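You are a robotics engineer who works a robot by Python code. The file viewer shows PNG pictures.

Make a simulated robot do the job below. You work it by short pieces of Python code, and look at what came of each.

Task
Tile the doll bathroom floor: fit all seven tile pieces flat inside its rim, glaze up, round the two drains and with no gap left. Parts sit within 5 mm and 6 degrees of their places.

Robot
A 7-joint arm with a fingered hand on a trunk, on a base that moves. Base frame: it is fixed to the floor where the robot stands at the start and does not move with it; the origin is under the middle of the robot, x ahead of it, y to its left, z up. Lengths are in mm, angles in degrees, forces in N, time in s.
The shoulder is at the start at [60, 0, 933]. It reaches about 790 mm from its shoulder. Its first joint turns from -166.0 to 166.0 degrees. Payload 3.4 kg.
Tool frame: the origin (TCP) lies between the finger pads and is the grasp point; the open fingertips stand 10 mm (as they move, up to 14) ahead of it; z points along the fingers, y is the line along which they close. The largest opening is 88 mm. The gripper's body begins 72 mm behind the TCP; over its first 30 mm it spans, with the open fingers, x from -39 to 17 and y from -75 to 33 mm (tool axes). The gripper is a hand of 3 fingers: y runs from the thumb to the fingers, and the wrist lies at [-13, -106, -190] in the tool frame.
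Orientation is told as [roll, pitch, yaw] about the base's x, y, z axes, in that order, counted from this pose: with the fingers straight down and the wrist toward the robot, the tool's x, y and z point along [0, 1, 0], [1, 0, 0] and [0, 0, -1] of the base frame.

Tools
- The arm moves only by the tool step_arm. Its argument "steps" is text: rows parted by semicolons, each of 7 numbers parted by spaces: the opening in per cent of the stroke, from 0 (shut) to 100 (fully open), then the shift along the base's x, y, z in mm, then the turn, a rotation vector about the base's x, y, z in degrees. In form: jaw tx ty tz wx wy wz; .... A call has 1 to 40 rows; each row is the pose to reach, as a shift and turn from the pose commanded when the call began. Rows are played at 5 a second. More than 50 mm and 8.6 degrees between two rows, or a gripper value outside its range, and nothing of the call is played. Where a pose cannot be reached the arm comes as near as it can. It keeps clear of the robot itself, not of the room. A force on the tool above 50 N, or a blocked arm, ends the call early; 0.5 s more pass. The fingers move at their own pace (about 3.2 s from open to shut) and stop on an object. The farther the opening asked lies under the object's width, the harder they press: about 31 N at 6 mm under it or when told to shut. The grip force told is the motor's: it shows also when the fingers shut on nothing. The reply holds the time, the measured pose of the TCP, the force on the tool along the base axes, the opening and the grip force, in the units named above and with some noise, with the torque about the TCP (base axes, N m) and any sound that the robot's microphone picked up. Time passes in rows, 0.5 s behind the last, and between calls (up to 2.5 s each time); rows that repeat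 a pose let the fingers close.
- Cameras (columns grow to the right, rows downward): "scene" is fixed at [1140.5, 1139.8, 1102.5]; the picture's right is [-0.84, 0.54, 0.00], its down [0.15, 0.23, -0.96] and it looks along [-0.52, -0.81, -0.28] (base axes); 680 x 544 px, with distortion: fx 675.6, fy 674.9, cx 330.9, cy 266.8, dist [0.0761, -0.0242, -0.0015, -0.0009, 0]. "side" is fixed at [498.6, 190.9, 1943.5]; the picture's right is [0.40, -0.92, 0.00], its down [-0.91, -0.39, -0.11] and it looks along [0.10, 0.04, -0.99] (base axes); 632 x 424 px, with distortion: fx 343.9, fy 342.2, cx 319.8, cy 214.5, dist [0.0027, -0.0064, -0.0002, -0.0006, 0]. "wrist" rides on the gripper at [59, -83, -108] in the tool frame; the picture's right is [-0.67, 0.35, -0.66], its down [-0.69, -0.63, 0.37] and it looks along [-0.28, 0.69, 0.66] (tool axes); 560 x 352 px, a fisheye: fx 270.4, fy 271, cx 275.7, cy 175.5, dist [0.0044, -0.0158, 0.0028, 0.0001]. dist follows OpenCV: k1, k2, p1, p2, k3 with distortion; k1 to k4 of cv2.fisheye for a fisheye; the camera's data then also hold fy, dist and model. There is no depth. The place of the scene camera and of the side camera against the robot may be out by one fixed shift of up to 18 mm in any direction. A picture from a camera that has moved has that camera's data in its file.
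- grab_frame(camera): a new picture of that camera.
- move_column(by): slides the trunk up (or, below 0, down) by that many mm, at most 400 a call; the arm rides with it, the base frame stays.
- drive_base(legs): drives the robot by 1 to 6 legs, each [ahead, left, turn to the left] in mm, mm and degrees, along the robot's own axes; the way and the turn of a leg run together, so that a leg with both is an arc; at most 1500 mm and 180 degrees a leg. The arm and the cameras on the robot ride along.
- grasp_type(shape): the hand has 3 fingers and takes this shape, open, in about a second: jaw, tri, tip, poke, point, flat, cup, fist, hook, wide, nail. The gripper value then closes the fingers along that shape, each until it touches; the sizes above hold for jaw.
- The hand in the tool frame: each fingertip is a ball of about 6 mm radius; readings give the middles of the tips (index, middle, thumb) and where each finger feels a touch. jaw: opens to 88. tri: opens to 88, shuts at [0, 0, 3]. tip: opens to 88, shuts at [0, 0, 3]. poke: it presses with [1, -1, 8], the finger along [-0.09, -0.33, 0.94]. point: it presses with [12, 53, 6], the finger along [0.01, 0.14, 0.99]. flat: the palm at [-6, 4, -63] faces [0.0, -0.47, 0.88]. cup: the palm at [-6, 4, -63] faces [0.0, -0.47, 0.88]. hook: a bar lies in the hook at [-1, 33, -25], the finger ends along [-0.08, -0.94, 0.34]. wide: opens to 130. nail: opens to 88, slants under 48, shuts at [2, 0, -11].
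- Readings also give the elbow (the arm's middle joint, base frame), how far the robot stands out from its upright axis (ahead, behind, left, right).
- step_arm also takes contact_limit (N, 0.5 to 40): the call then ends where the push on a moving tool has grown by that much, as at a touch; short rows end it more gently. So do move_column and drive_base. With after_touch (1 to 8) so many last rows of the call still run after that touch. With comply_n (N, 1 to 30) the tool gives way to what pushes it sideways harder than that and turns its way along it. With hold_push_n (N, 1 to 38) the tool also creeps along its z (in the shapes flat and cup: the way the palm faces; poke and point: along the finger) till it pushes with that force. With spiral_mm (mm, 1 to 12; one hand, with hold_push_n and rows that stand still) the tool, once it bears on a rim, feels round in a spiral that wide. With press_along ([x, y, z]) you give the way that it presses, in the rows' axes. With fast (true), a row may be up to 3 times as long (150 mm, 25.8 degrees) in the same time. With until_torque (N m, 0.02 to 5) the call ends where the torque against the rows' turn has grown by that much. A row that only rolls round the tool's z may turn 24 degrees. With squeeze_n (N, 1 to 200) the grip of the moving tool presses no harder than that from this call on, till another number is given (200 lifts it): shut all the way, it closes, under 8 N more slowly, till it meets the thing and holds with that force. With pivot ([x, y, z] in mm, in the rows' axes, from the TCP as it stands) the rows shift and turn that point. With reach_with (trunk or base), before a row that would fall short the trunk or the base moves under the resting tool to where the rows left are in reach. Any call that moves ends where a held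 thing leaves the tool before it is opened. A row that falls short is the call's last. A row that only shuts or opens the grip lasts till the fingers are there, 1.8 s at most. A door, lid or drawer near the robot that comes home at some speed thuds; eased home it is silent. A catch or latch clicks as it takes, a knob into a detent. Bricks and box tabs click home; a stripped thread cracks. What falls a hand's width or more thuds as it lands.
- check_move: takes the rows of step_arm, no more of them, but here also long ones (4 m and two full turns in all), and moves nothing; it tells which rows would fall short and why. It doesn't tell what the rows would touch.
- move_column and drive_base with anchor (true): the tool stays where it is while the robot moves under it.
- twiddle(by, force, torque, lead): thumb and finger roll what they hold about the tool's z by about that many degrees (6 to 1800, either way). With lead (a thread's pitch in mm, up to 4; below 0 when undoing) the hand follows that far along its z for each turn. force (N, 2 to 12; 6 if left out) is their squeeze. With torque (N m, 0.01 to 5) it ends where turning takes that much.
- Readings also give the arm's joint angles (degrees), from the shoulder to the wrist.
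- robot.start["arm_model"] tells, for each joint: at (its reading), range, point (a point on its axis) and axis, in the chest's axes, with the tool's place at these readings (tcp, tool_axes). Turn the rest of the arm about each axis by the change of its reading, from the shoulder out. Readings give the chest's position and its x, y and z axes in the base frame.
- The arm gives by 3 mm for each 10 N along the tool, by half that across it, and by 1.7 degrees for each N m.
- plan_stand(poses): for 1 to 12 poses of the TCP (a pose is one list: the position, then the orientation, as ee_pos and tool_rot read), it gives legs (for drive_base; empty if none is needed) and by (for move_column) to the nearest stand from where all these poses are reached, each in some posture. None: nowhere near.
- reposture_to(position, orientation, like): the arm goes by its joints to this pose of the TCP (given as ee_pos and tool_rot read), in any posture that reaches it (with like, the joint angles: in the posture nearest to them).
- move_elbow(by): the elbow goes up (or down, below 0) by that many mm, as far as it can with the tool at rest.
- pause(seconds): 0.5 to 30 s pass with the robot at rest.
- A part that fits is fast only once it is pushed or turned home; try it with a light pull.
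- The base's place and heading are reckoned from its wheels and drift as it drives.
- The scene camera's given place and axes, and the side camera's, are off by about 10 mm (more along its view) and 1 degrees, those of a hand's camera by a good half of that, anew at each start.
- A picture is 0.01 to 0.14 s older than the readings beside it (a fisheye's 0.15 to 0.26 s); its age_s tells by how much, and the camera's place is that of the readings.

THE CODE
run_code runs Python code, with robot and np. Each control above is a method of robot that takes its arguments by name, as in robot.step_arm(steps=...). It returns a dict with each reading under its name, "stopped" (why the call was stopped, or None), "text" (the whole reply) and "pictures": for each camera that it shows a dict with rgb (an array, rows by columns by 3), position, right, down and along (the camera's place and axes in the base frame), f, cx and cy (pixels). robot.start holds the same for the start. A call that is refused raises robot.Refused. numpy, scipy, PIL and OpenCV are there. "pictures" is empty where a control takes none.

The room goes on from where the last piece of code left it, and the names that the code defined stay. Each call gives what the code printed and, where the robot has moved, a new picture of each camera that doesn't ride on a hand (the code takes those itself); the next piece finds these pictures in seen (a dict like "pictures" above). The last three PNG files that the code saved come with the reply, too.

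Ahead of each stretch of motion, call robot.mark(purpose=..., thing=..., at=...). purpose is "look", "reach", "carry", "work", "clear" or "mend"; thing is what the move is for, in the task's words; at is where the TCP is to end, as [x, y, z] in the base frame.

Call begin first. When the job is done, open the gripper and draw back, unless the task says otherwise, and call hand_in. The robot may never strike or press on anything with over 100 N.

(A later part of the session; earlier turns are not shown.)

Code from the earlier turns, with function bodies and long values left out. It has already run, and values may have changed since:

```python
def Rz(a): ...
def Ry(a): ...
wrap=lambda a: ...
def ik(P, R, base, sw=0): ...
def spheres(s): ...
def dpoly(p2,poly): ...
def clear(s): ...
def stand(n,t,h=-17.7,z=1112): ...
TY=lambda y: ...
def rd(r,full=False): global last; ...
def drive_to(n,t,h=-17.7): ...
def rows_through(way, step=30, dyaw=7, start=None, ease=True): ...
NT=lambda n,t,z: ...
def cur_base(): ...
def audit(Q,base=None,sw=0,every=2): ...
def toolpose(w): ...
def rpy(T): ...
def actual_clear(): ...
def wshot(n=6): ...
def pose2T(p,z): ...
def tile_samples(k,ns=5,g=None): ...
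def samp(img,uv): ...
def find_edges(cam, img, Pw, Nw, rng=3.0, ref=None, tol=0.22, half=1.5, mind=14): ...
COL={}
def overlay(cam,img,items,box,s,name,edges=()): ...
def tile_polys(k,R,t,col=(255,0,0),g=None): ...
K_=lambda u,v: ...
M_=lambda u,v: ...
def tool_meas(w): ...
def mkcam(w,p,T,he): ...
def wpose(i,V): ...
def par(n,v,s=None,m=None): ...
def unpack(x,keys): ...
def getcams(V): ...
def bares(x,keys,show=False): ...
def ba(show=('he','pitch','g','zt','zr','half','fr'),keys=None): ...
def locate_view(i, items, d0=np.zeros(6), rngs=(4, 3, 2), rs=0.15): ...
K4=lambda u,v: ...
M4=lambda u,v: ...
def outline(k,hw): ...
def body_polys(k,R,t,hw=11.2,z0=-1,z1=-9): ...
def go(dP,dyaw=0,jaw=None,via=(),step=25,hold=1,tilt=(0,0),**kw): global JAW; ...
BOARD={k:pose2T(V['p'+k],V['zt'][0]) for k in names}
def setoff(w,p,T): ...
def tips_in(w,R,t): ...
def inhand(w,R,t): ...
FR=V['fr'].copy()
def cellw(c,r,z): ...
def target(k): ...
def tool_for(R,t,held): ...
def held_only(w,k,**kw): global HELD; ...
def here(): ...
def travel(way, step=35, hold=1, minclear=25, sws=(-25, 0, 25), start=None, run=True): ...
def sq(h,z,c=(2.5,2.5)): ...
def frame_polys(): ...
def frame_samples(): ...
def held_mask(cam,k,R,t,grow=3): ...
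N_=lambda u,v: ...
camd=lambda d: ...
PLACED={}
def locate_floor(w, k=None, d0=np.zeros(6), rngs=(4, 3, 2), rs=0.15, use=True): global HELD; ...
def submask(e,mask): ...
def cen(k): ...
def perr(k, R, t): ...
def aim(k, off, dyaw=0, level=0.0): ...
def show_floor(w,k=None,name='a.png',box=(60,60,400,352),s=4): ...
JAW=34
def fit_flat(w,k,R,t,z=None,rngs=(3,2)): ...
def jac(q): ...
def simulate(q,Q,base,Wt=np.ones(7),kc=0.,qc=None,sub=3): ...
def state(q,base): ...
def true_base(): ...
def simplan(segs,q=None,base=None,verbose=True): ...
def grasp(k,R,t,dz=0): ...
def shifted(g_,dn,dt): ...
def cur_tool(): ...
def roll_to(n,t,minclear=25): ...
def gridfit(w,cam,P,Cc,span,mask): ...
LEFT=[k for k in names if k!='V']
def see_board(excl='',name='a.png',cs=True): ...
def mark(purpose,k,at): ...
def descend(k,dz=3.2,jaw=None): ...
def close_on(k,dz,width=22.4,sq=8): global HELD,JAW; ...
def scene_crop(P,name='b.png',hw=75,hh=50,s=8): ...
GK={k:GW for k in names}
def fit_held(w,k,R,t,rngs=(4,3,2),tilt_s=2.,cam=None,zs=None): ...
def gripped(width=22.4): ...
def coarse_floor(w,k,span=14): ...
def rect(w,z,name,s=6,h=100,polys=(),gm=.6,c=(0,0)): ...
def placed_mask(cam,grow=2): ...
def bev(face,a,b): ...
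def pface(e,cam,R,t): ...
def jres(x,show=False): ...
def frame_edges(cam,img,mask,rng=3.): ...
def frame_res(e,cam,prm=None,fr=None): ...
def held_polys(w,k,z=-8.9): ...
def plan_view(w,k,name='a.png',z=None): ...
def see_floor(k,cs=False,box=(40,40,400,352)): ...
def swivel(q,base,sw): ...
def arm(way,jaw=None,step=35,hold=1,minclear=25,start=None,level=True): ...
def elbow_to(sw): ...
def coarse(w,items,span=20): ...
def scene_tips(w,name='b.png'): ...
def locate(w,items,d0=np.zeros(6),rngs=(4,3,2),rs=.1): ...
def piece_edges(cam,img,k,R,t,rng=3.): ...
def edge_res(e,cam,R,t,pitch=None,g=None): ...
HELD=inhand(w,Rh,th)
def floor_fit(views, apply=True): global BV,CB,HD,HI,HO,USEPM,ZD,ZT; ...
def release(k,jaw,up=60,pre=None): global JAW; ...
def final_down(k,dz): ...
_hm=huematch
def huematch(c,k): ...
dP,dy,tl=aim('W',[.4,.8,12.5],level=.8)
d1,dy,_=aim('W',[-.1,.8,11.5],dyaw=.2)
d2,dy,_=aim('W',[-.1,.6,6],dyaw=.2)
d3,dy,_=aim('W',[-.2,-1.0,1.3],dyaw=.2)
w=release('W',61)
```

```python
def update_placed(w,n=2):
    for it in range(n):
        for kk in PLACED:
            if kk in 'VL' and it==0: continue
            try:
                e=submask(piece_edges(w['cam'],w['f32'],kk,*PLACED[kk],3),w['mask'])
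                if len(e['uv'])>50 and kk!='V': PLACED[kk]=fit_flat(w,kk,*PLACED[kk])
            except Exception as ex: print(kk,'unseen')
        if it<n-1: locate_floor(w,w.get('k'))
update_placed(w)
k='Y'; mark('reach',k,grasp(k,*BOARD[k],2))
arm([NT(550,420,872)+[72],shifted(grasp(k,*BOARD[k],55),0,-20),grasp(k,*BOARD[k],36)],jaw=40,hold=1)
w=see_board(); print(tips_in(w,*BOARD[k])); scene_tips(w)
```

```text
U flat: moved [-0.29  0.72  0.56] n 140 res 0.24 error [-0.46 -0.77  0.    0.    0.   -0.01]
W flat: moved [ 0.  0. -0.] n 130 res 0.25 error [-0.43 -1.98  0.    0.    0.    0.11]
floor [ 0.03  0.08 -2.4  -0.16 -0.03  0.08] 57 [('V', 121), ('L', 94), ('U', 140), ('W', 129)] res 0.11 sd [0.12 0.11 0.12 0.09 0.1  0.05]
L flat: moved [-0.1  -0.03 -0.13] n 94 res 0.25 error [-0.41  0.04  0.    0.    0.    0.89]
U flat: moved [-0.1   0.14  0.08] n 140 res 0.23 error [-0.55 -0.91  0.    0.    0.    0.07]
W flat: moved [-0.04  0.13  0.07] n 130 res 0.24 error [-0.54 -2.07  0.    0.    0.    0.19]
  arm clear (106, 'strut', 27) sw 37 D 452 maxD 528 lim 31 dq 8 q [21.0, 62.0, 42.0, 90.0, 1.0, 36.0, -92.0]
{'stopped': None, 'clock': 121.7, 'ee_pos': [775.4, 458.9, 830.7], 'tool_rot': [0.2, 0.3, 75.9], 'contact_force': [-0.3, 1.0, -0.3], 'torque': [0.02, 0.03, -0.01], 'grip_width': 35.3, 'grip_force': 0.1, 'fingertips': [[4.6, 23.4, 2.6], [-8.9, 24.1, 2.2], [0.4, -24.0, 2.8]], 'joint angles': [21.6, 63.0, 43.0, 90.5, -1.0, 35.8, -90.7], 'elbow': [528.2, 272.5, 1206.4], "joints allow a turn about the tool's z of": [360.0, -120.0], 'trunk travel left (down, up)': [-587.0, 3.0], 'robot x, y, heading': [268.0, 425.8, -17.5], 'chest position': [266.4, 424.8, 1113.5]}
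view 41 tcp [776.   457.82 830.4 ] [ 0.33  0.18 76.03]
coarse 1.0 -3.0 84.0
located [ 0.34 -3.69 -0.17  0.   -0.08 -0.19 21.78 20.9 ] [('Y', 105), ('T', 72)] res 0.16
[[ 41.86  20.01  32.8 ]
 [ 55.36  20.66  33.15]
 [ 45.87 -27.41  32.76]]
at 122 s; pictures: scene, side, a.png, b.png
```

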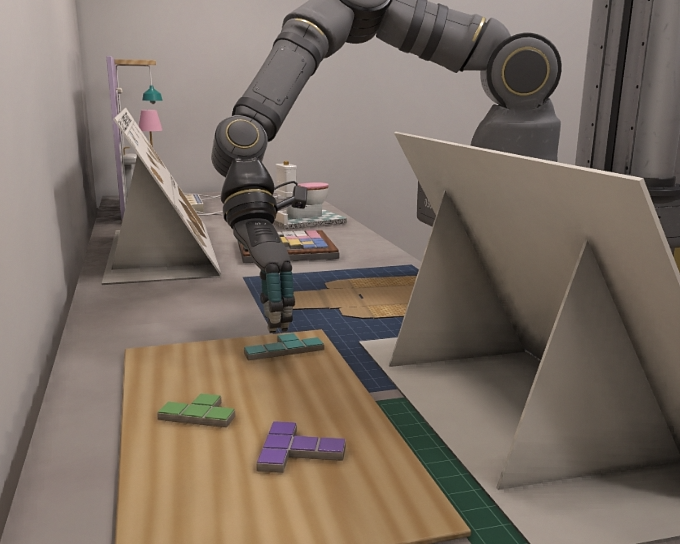

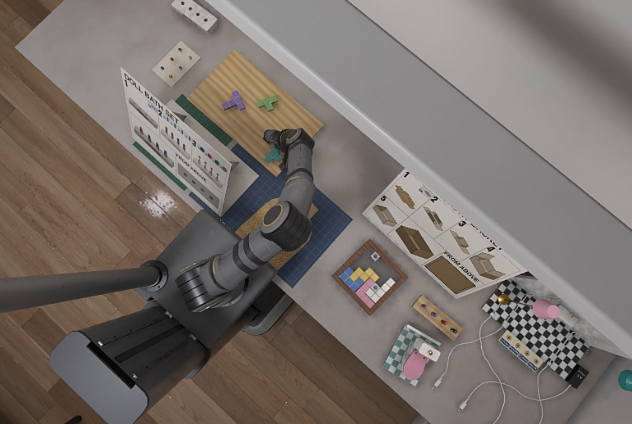

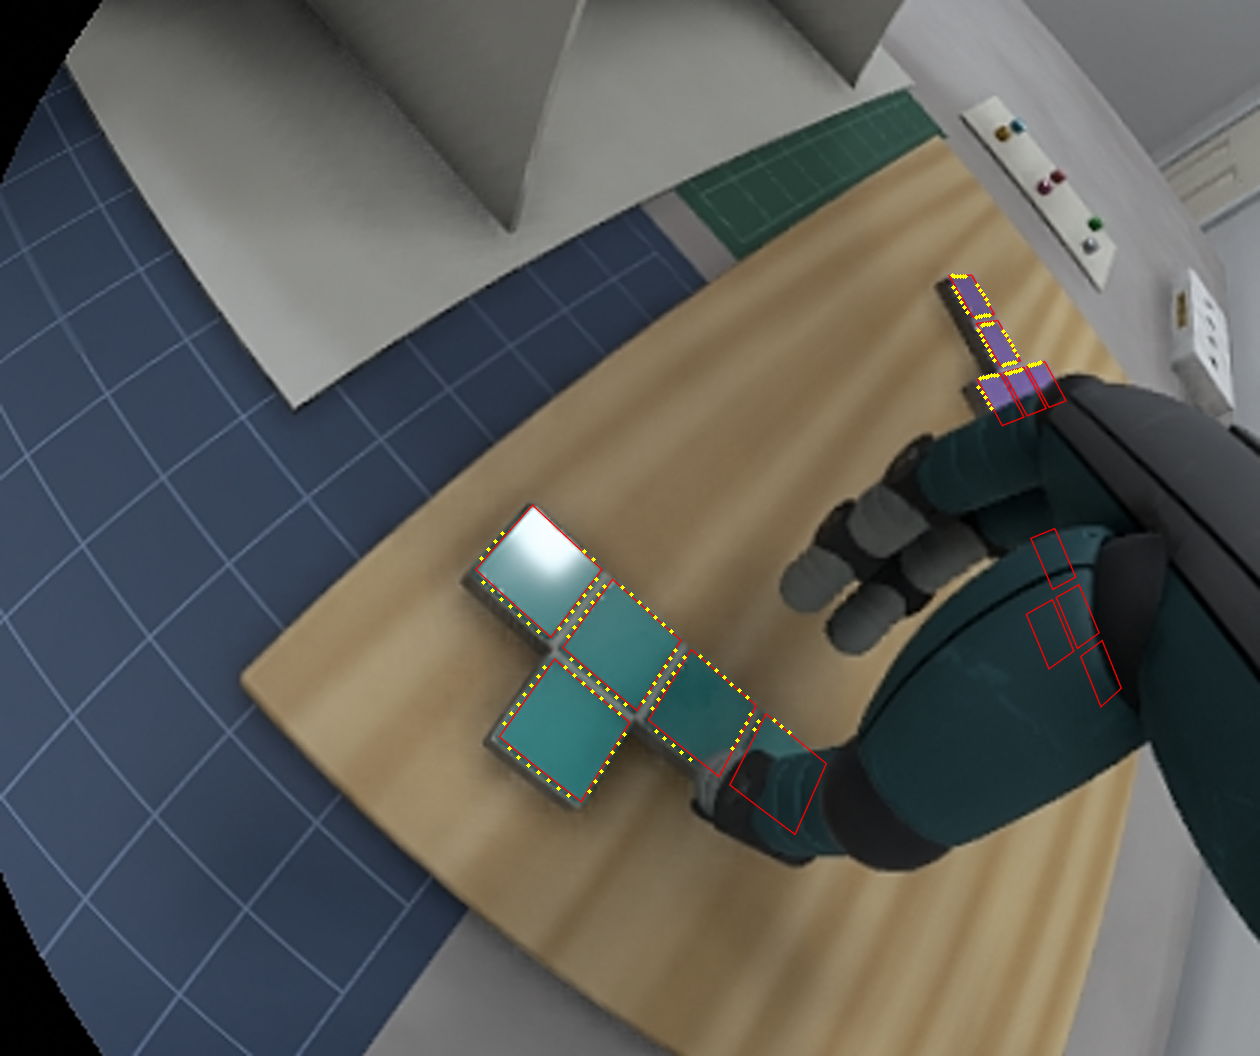

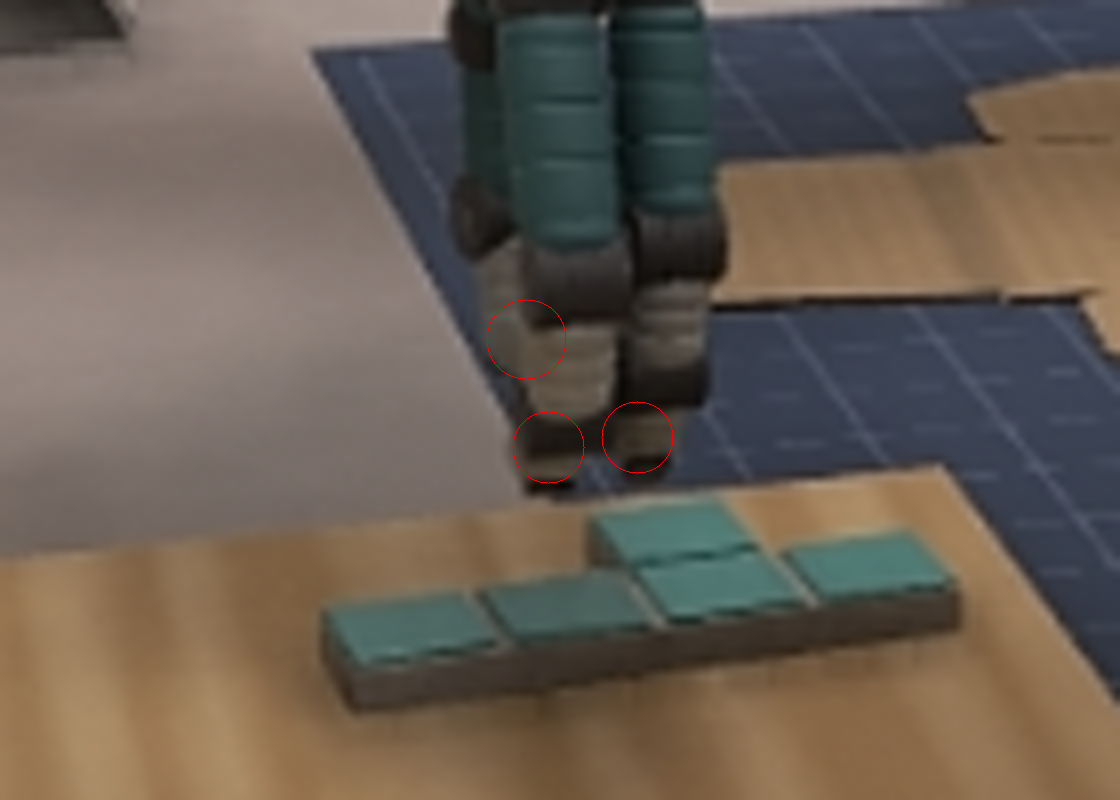

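```python
def descend(k,dz=3.2,jaw=None,pitch=0.,excl=''):
    p,y=here(); g_=grasp(k,*BOARD[k],dz); d=np.array(g_[:3])-p; dy=wrap(g_[3]-y); jaw=JAW if jaw is None else jaw
    _,_,res=simplan([('arm',[g_])]); assert res[0][0]>20
    tl=(np.cross(TY(g_[3])[:,1],[0,0,1.])*pitch)[:2]
    r=go(d,dy,jaw,via=[list(d*[.95,.95,.55])+[dy,jaw]],step=12,hold=2,tilt=tl); assert r['stopped'] is None
    w=see_board(cs=False,excl=excl); BOARD[k]=fit_flat(w,k,*BOARD[k],z=BOARD[k][1][2]); print('tcp in piece',((w['tool'][0]-BOARD[k][1])@BOARD[k][0]).round(2),tips_in(w,*BOARD[k])); return w
GK['T']=21.7
w=descend('Y',3.6,pitch=2,excl='Tt'); w=close_on('Y',2.2)
```

```text
arm clear (96, 'strut', 27) sw 40 D 459 maxD 459 lim 50 dq 3 q [20.0, 68.0, 42.0, 88.0, -2.0, 33.0, -93.0]
{'stopped': None, 'clock': 123.2, 'ee_pos': [776.1, 460.5, 800.0], 'tool_rot': [0.1, -1.7, 76.4], 'contact_force': [0.3, 0.0, -0.3], 'mean force': [0.02, 0.31, -0.12], 'torque': [0.03, -0.04, 0.01], 'grip_width': 35.3, 'grip_force': 0.1, 'fingertips': [[4.6, 23.4, 2.6], [-8.9, 24.1, 2.2], [0.4, -24.0, 2.8]], 'joint angles': [21.8, 69.2, 42.8, 88.1, -1.7, 34.1, -94.3], 'elbow': [535.1, 261.4, 1182.9], "joints allow a turn about the tool's z of": [360.0, -110.0], 'trunk travel left (down, up)': [-587.0, 3.0], 'robot x, y, heading': [268.0, 425.8, -17.5], 'chest position': [266.4, 424.8, 1113.5]}
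view 42 tcp [775.52 460.86 800.34] [ 0.16 -1.69 76.56]
located [-0.04  0.13  0.02 -0.06 -0.11  0.01 21.84] [('Y', 95)] res 0.1
Y flat: moved [0.   0.02 0.04] n 88 res 0.1 error 
tcp in piece [45.86 -1.04  5.28] [[ 41.15  22.41   3.36]
 [ 54.65  23.16   3.78]
 [ 45.57 -24.95   1.78]]
last correction [-0.1   1.09 -3.08]
{'stopped': None, 'clock': 125.2, 'ee_pos': [775.7, 462.3, 797.4], 'tool_rot': [0.1, -1.7, 76.4], 'contact_force': [-0.4, -0.7, 0.6], 'mean force': [0.03, -0.28, 0.48], 'torque': [0.03, 0.04, 0.0], 'grip_width': 15.8, 'grip_force': 8.3, 'fingertips': [[5.8, 13.9, 4.5], [-9.1, 15.5, 3.3], [0.2, -16.9, 3.3]], 'touch': [[5.5, 10.6, 3.9], [-8.8, 11.2, 2.7], [-0.2, -12.2, 3.1]], 'joint angles': [21.6, 69.6, 42.7, 87.8, -1.8, 33.9, -94.3], 'elbow': [535.7, 265.4, 1181.6], "joints allow a turn about the tool's z of": [360.0, -110.0], 'trunk travel left (down, up)': [-587.0, 3.0], 'robot x, y, heading': [268.0, 425.8, -17.5], 'chest position': [266.3, 424.7, 1113.5]}
view 43 tcp [775.2  460.75 797.03] [ 0.11 -1.65 76.47]
held Y moved [-0.38 -0.35 -0.11  0.24  0.38  0.38 21.86] n 86 res 0.07 sd [0.12 0.17 0.27 0.27 0.24 0.15 0.06]
tcp in piece [45.8   0.35  2.39] [[ 40.06  14.38  -1.78]
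 [ 54.95  15.92  -0.43]
 [ 45.6  -16.45  -1.36]]
at 125 s; pictures: scene, side, a.png, b.png
```

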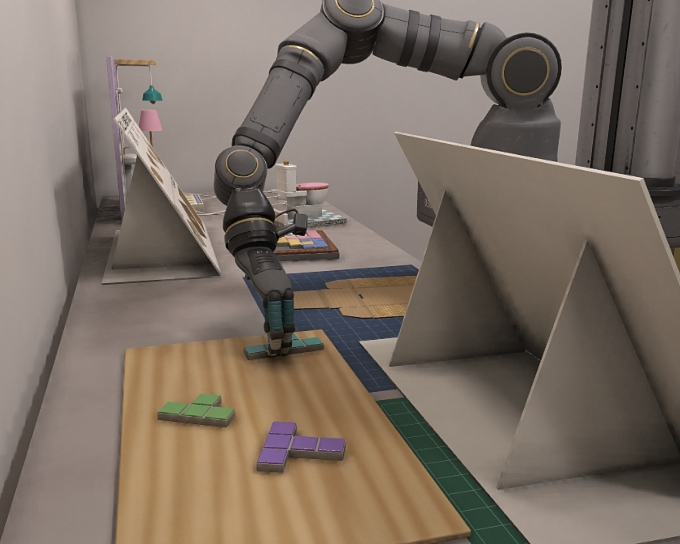

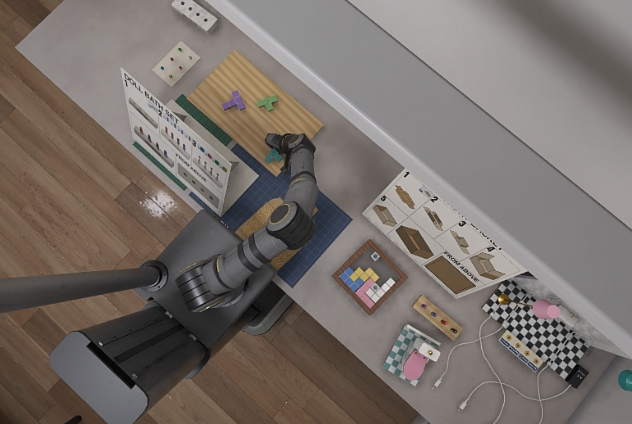

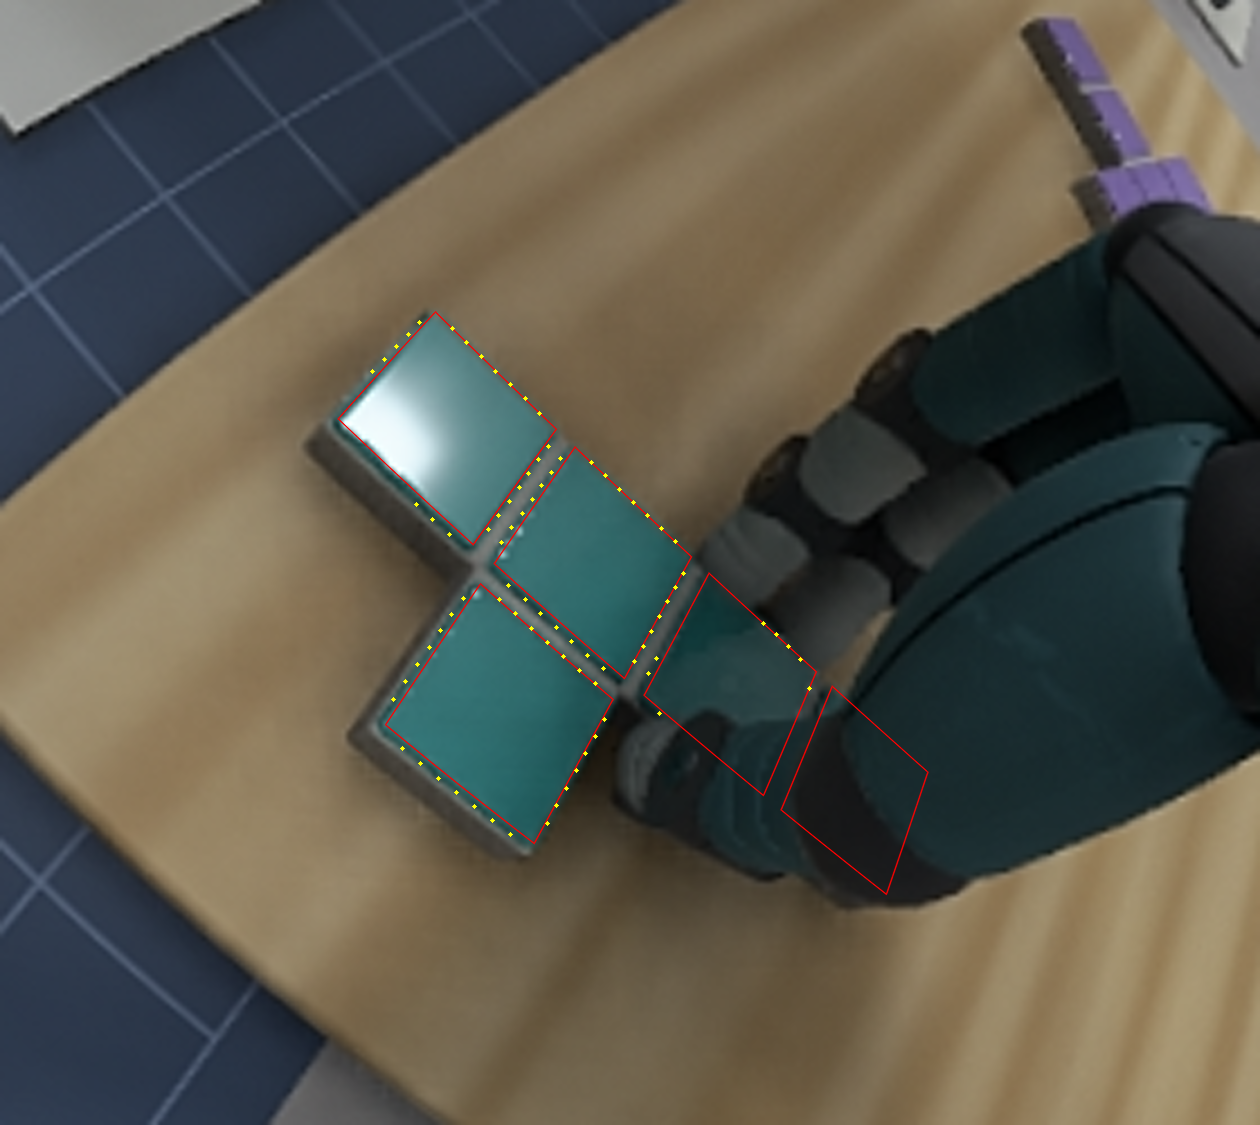

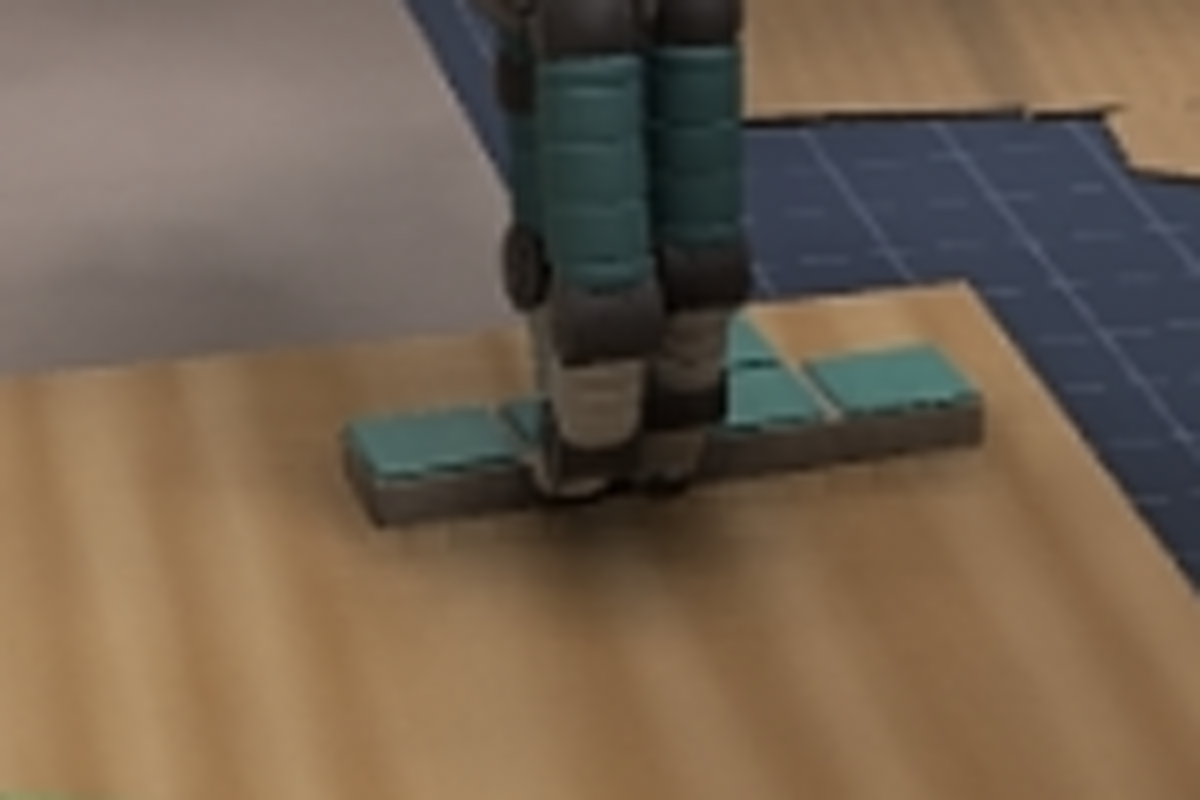

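```python
k='Y'; LEFT.remove(k); pT,TT=tool_for(*target(k),HELD); mark('carry',k,pT)
arm([grasp(k,*BOARD[k],18),shifted(grasp(k,*BOARD[k],38),-3,-18)],step=12,hold=0,start=here(),level=False); assert gripped(18)
w=wshot(); Rh,th=held_only(w,k); print(((w['tool'][0]-th)@Rh).round(2)); assert np.degrees(np.arccos(Rh[2,2]))<6 and ((w['tool'][0]-th)@Rh)[2]<4
pT,TT=tool_for(*target(k),HELD); yT=rpy(TT)[2]
arm([NT(545,440,860)+[72],list(pT+NT(4,20,42))+[yT],list(pT+[0,0,26])+[yT]],hold=2,level=False)
w=see_floor(k,True); print(((w['tool'][0]-w['held'][1])@w['held'][0]).round(2))
```

```text
arm clear (98, 'strut', 27) sw 39 D 445 maxD 458 lim 51 dq 2 q [24.0, 62.0, 44.0, 93.0, -1.0, 36.0, -92.0]
{'stopped': None, 'clock': 126.8, 'ee_pos': [766.5, 447.6, 832.1], 'tool_rot': [0.1, -1.7, 76.4], 'contact_force': [-0.3, 0.1, 0.3], 'torque': [0.01, 0.03, 0.01], 'grip_width': 15.7, 'grip_force': 7.6, 'fingertips': [[5.8, 13.9, 4.5], [-9.1, 15.5, 3.3], [0.2, -16.9, 3.3]], 'touch': [[5.5, 11.2, 4.1], [-8.9, 10.6, 3.7], [0.2, -12.1, 3.7]], 'joint angles': [25.9, 63.6, 44.8, 92.5, -0.9, 36.2, -93.8], 'elbow': [518.1, 254.5, 1210.9], "joints allow a turn about the tool's z of": [360.0, -120.0], 'trunk travel left (down, up)': [-587.0, 3.0], 'robot x, y, heading': [268.0, 425.8, -17.5], 'chest position': [266.4, 424.7, 1113.5]}
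view 44 tcp [766.85 447.35 832.56] [ 0.2  -1.74 76.48]
held Y moved [ 0.16  0.23 -1.01 -0.74 -2.17 -0.44 21.95] n 79 res 0.07 sd [0.14 0.2  0.34 0.3  0.29 0.16 0.09]
in hand [45.66 -0.04  4.43] piece rpy [  0.    -1.72 -13.91]
[45.78  0.18  2.93]
  arm clear (102, 'strut', 27) sw 34 D 512 maxD 512 lim 40 dq 7 q [70.0, 69.0, 36.0, 68.0, -7.0, 75.0, -129.0]
{'stopped': None, 'clock': 131.5, 'ee_pos': [554.4, 45.9, 832.8], 'tool_rot': [0.2, -2.1, 67.4], 'contact_force': [0.2, 0.8, 0.1], 'mean force': [0.09, -0.44, -0.51], 'torque': [0.01, -0.01, -0.01], 'grip_width': 15.2, 'grip_force': 7.6, 'fingertips': [[5.8, 13.9, 4.5], [-9.1, 15.5, 3.3], [0.2, -16.9, 3.3]], 'touch': [[4.9, 10.9, 4.3], [-9.1, 12.1, 3.0], [0.4, -12.7, 2.7]], 'joint angles': [70.2, 71.3, 36.7, 65.3, -7.0, 77.5, -129.0], 'elbow': [354.5, 150.1, 1171.4], "joints allow a turn about the tool's z of": [360.0, -70.0], 'trunk travel left (down, up)': [-587.0, 3.0], 'robot x, y, heading': [268.0, 425.8, -17.5], 'chest position': [266.0, 423.4, 1114.4]}
view 45 tcp [554.66  43.94 832.95] [ 0.14 -2.02 67.41]
coarse [0.029 1.    2.   ] 70
held Y moved [-0.11 -0.38  0.04  0.12 -0.14  0.94 21.91] n 94 res 0.12 sd [0.12 0.13 0.24 0.28 0.24 0.15 0.06]
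floor [-0.05  3.31  0.05 -0.17 -0.23  0.11] 43 [('V', 98), ('L', 30), ('U', 140), ('W', 121)] res 0.12 sd [0.08 0.09 0.13 0.11 0.1  0.04]
Y error [-2.48  0.85 26.52  2.07  0.44  1.  ]
force in floor axes [ 0.4  0.3 -0.5]
[45.82  0.38  2.86]
at 131 s; pictures: scene, side, a.png, b.png, c.png
```

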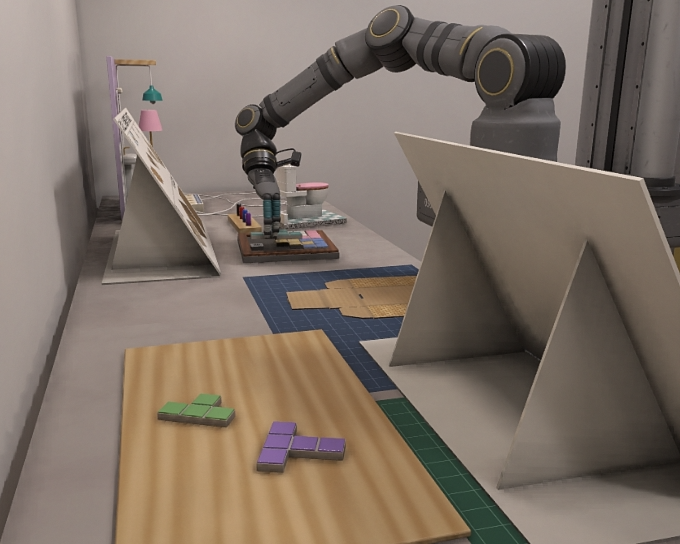

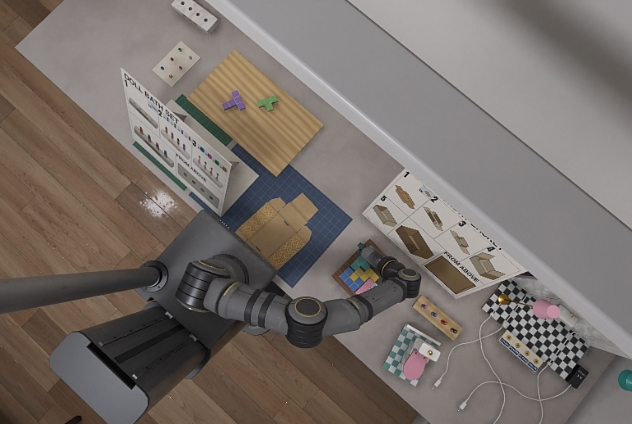

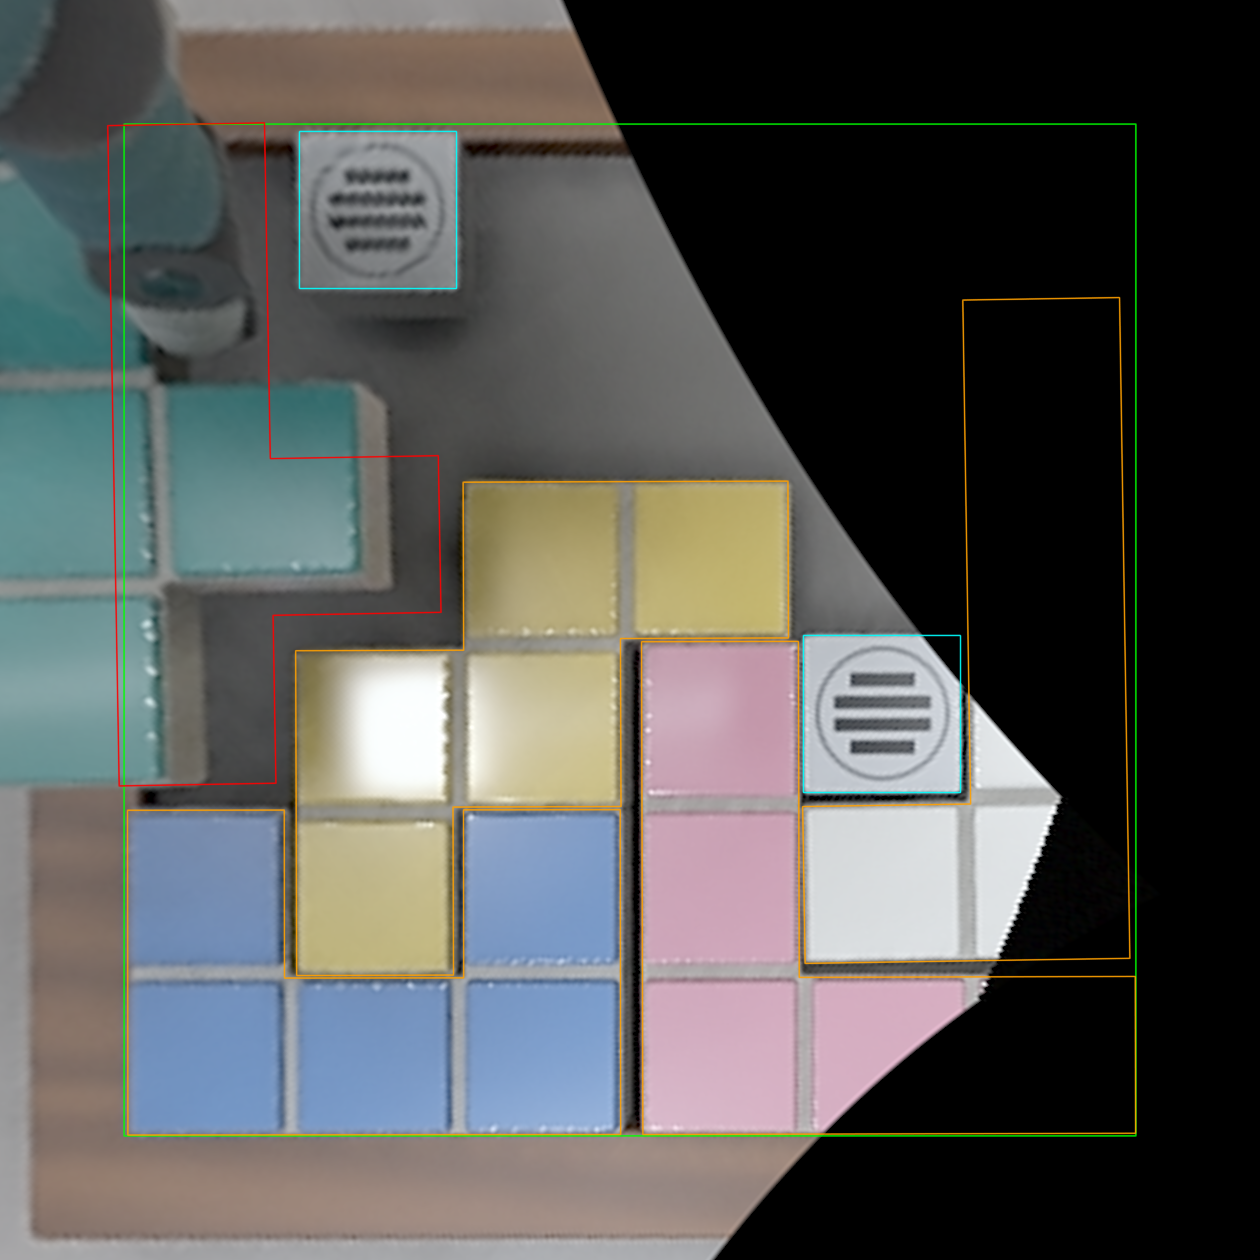

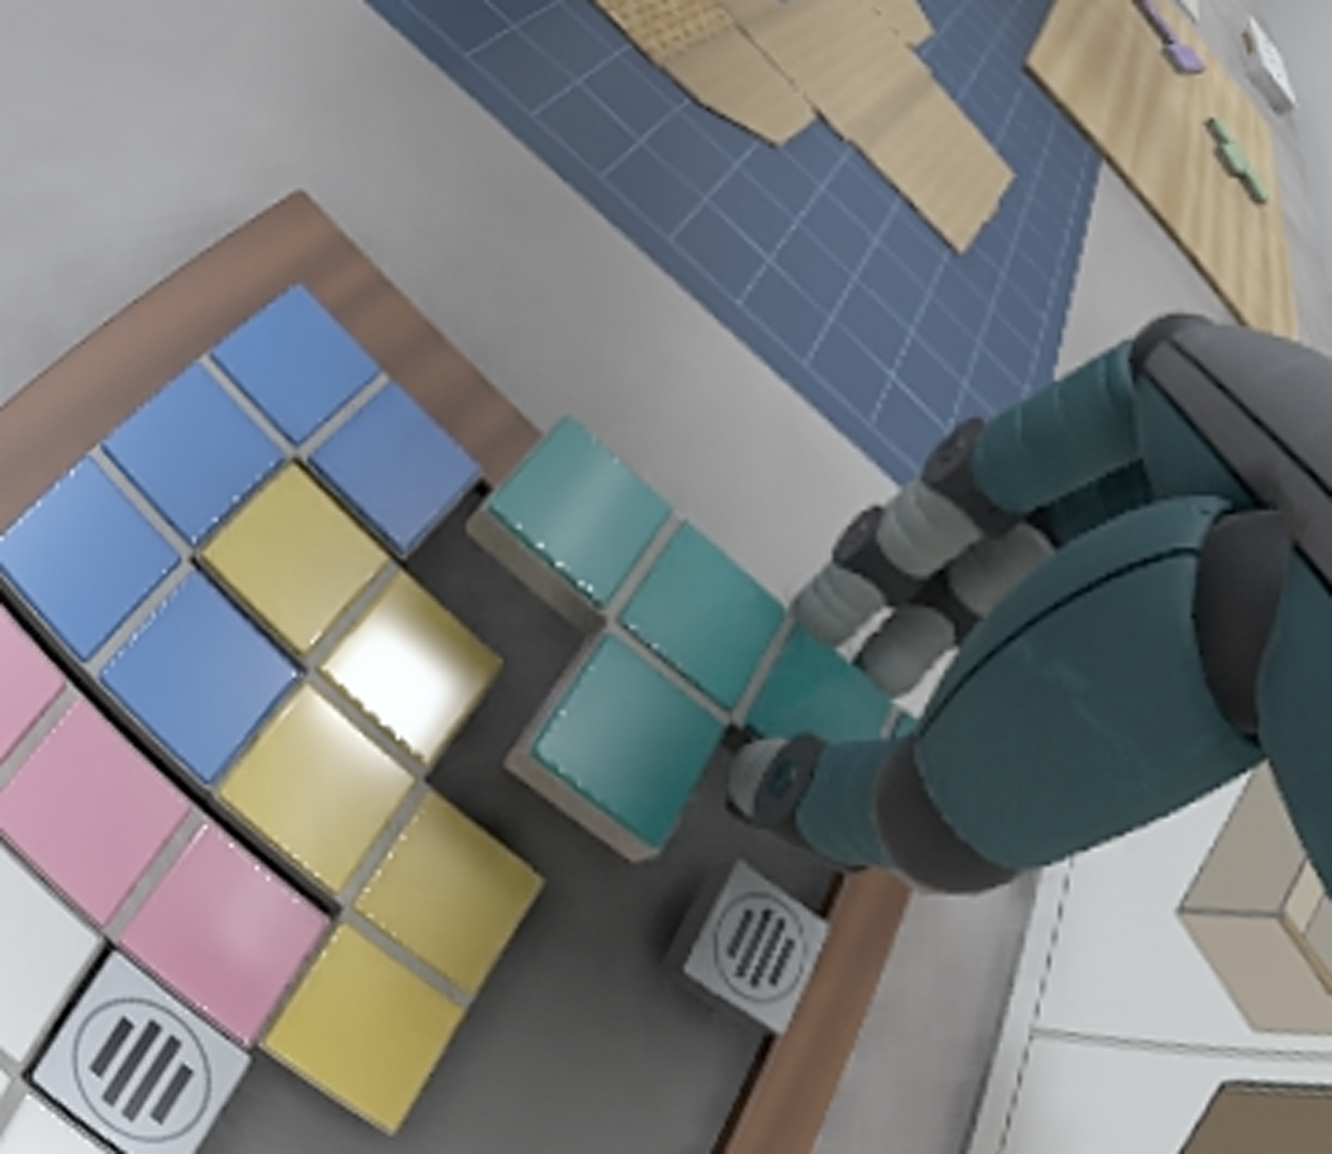

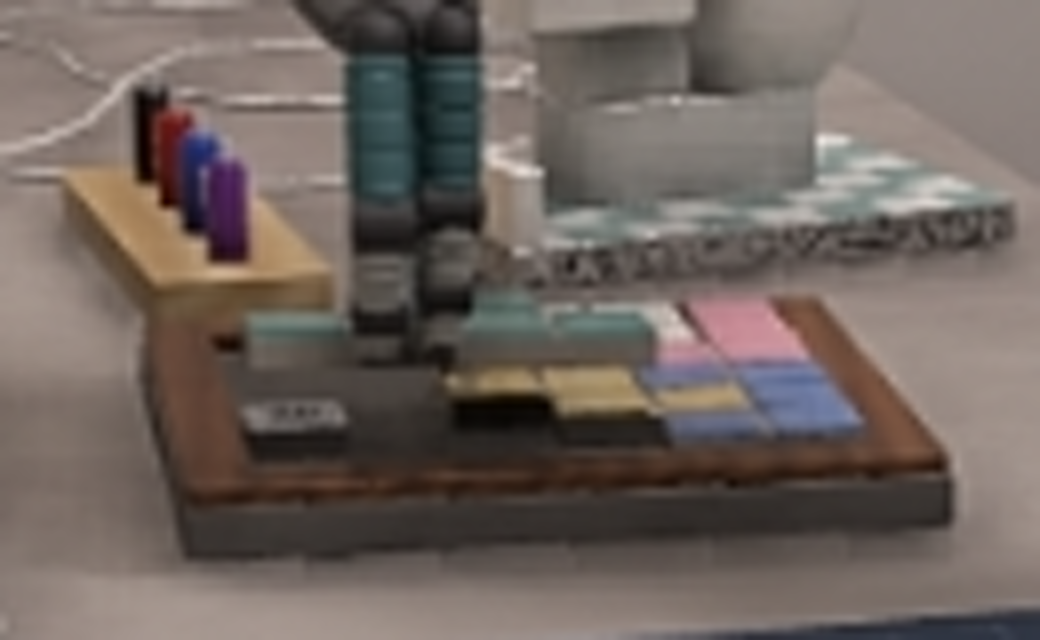

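```python
import inspect
print(k,JAW,LEFT,PLACED)
see_floor('Y')
```

```text
Y 10.454545454545453 ['T', 't'] {'V': (array([[ 0.92214651,  0.38684081,  0.        ],
       [-0.38684081,  0.92214651,  0.        ],
       [ 0.        ,  0.        ,  1.        ]]), array([438.34729444,  16.02631471, 803.0744797 ])), 'L': (array([[ 0.92707011,  0.374888  ,  0.        ],
       [-0.374888  ,  0.92707011,  0.        ],
       [ 0.        ,  0.        ,  1.        ]]), array([443.04325287, -37.0170917 , 803.0744797 ])), 'U': (array([[ 0.38819085, -0.92157901,  0.        ],
       [ 0.92157901,  0.38819085,  0.        ],
       [ 0.        ,  0.        ,  1.        ]]), array([448.26877367,  39.5755158 , 803.0744797 ])), 'W': (array([[-0.92236936, -0.38630915,  0.        ],
       [ 0.38630915, -0.92236936,  0.        ],
       [ 0.        ,  0.        ,  1.        ]]), array([504.26277279, -10.08312409, 803.0744797 ]))}
view 46 tcp [554.66  43.94 832.95] [ 0.14 -2.02 67.41]
held Y moved [-0.03 -0.05  0.09 -0.1   0.02 -0.05 21.89] n 97 res 0.11 sd [0.12 0.13 0.24 0.27 0.23 0.15 0.06]
floor [-0.01 -0.    0.06 -0.17 -0.23 -0.01] 43 [('V', 98), ('L', 30), ('U', 140), ('W', 123)] res 0.12 sd [0.08 0.1  0.13 0.11 0.1  0.04]
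Y error [-2.41  0.83 26.61  2.09  0.35  0.95]
force in floor axes [ 0.4  0.3 -0.5]
at 131 s; pictures: a.png, b.png, c.png
```

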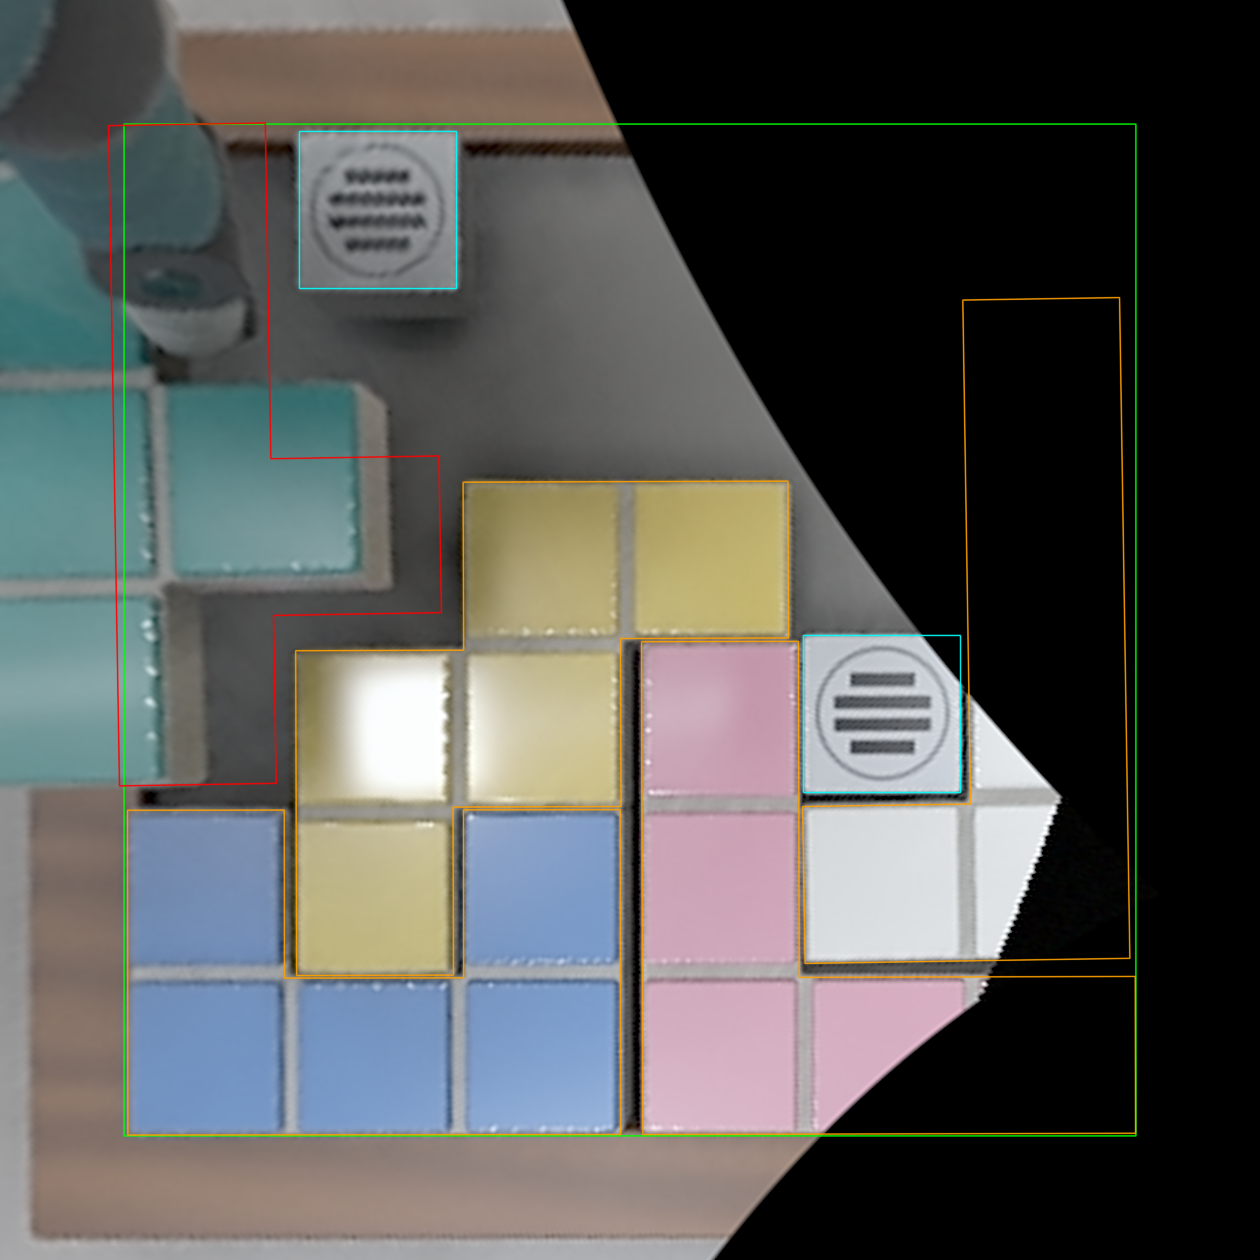

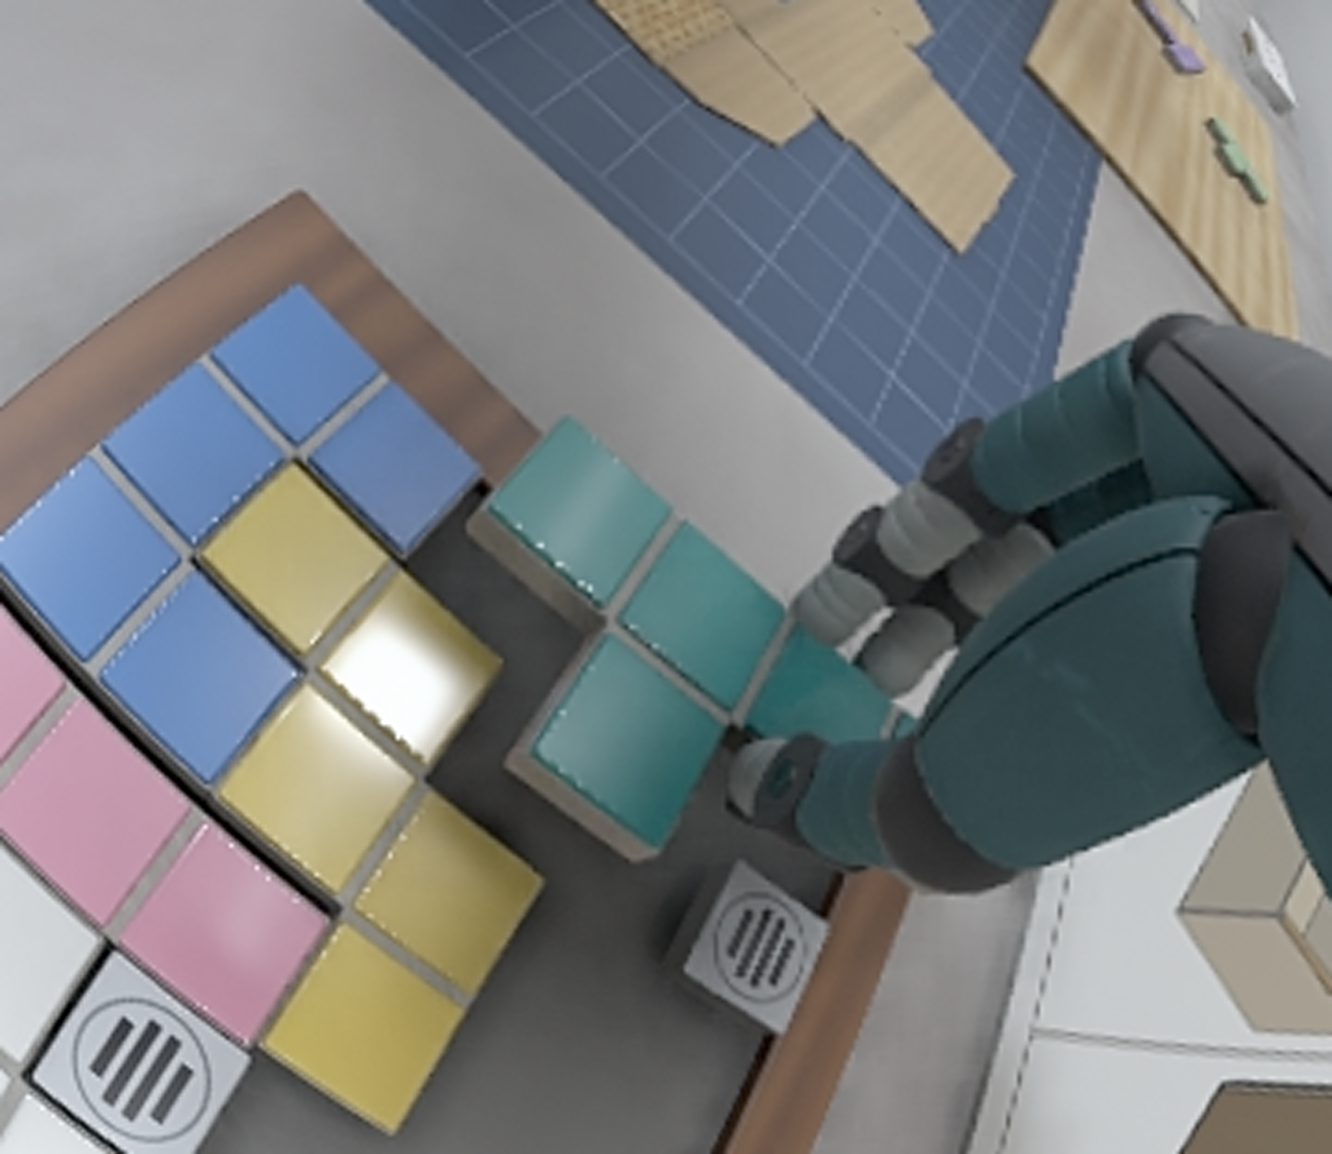

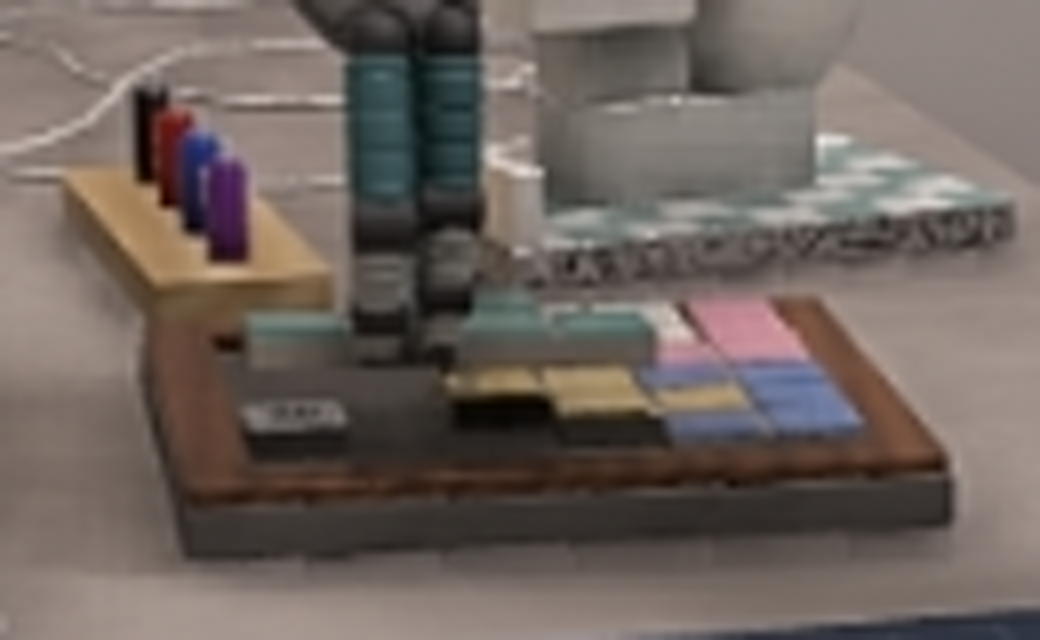

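```python
dP,dy,tl=aim('Y',[-0.3,-0.8,11.5],level=.7); print(dP,dy,tl)
r=go(dP,dy,via=[list(dP*[.95,.95,.5])+[dy,JAW]],step=7,hold=2,tilt=tl); print(r['stopped']); w=see_floor('Y')
```

```text
[ -2.2423675   -1.55149905 -15.44322276] -0.9546480260487084 [0.34688771 1.4423409 ]
{'stopped': None, 'clock': 132.9, 'ee_pos': [552.0, 43.2, 817.8], 'tool_rot': [1.5, -1.5, 66.2], 'contact_force': [0.9, 0.2, -0.4], 'mean force': [0.05, 0.03, -0.1], 'torque': [-0.02, -0.05, -0.03], 'grip_width': 15.2, 'grip_force': 7.9, 'fingertips': [[5.8, 13.9, 4.5], [-9.1, 15.5, 3.3], [0.2, -16.9, 3.3]], 'touch': [[5.3, 9.4, 3.8], [-8.8, 11.2, 4.0], [0.1, -13.0, 2.9]], 'joint angles': [69.0, 73.7, 35.4, 62.9, -7.5, 77.1, -128.1], 'elbow': [361.7, 150.6, 1160.6], "joints allow a turn about the tool's z of": [360.0, -70.0], 'trunk travel left (down, up)': [-587.0, 3.0], 'robot x, y, heading': [268.0, 425.8, -17.5], 'chest position': [266.0, 423.4, 1114.4]}
None
view 47 tcp [553.83  41.82 817.88] [ 1.56 -1.53 66.3 ]
held Y moved [ 0.13  0.15 -0.14  0.31  0.    0.27 21.89] n 88 res 0.09 sd [0.13 0.15 0.29 0.28 0.27 0.15 0.07]
floor [-0.22 -0.12 -0.11 -0.14 -0.22 -0.  ] 43 [('V', 98), ('L', 28), ('U', 139), ('W', 101)] res 0.08 sd [0.05 0.07 0.11 0.09 0.08 0.04]
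Y error [ 0.24 -0.   11.61  0.56  0.12  0.13]
force in floor axes [-0.   0.  -0.1]
at 133 s; pictures: scene, side, a.png, b.png, c.png
```

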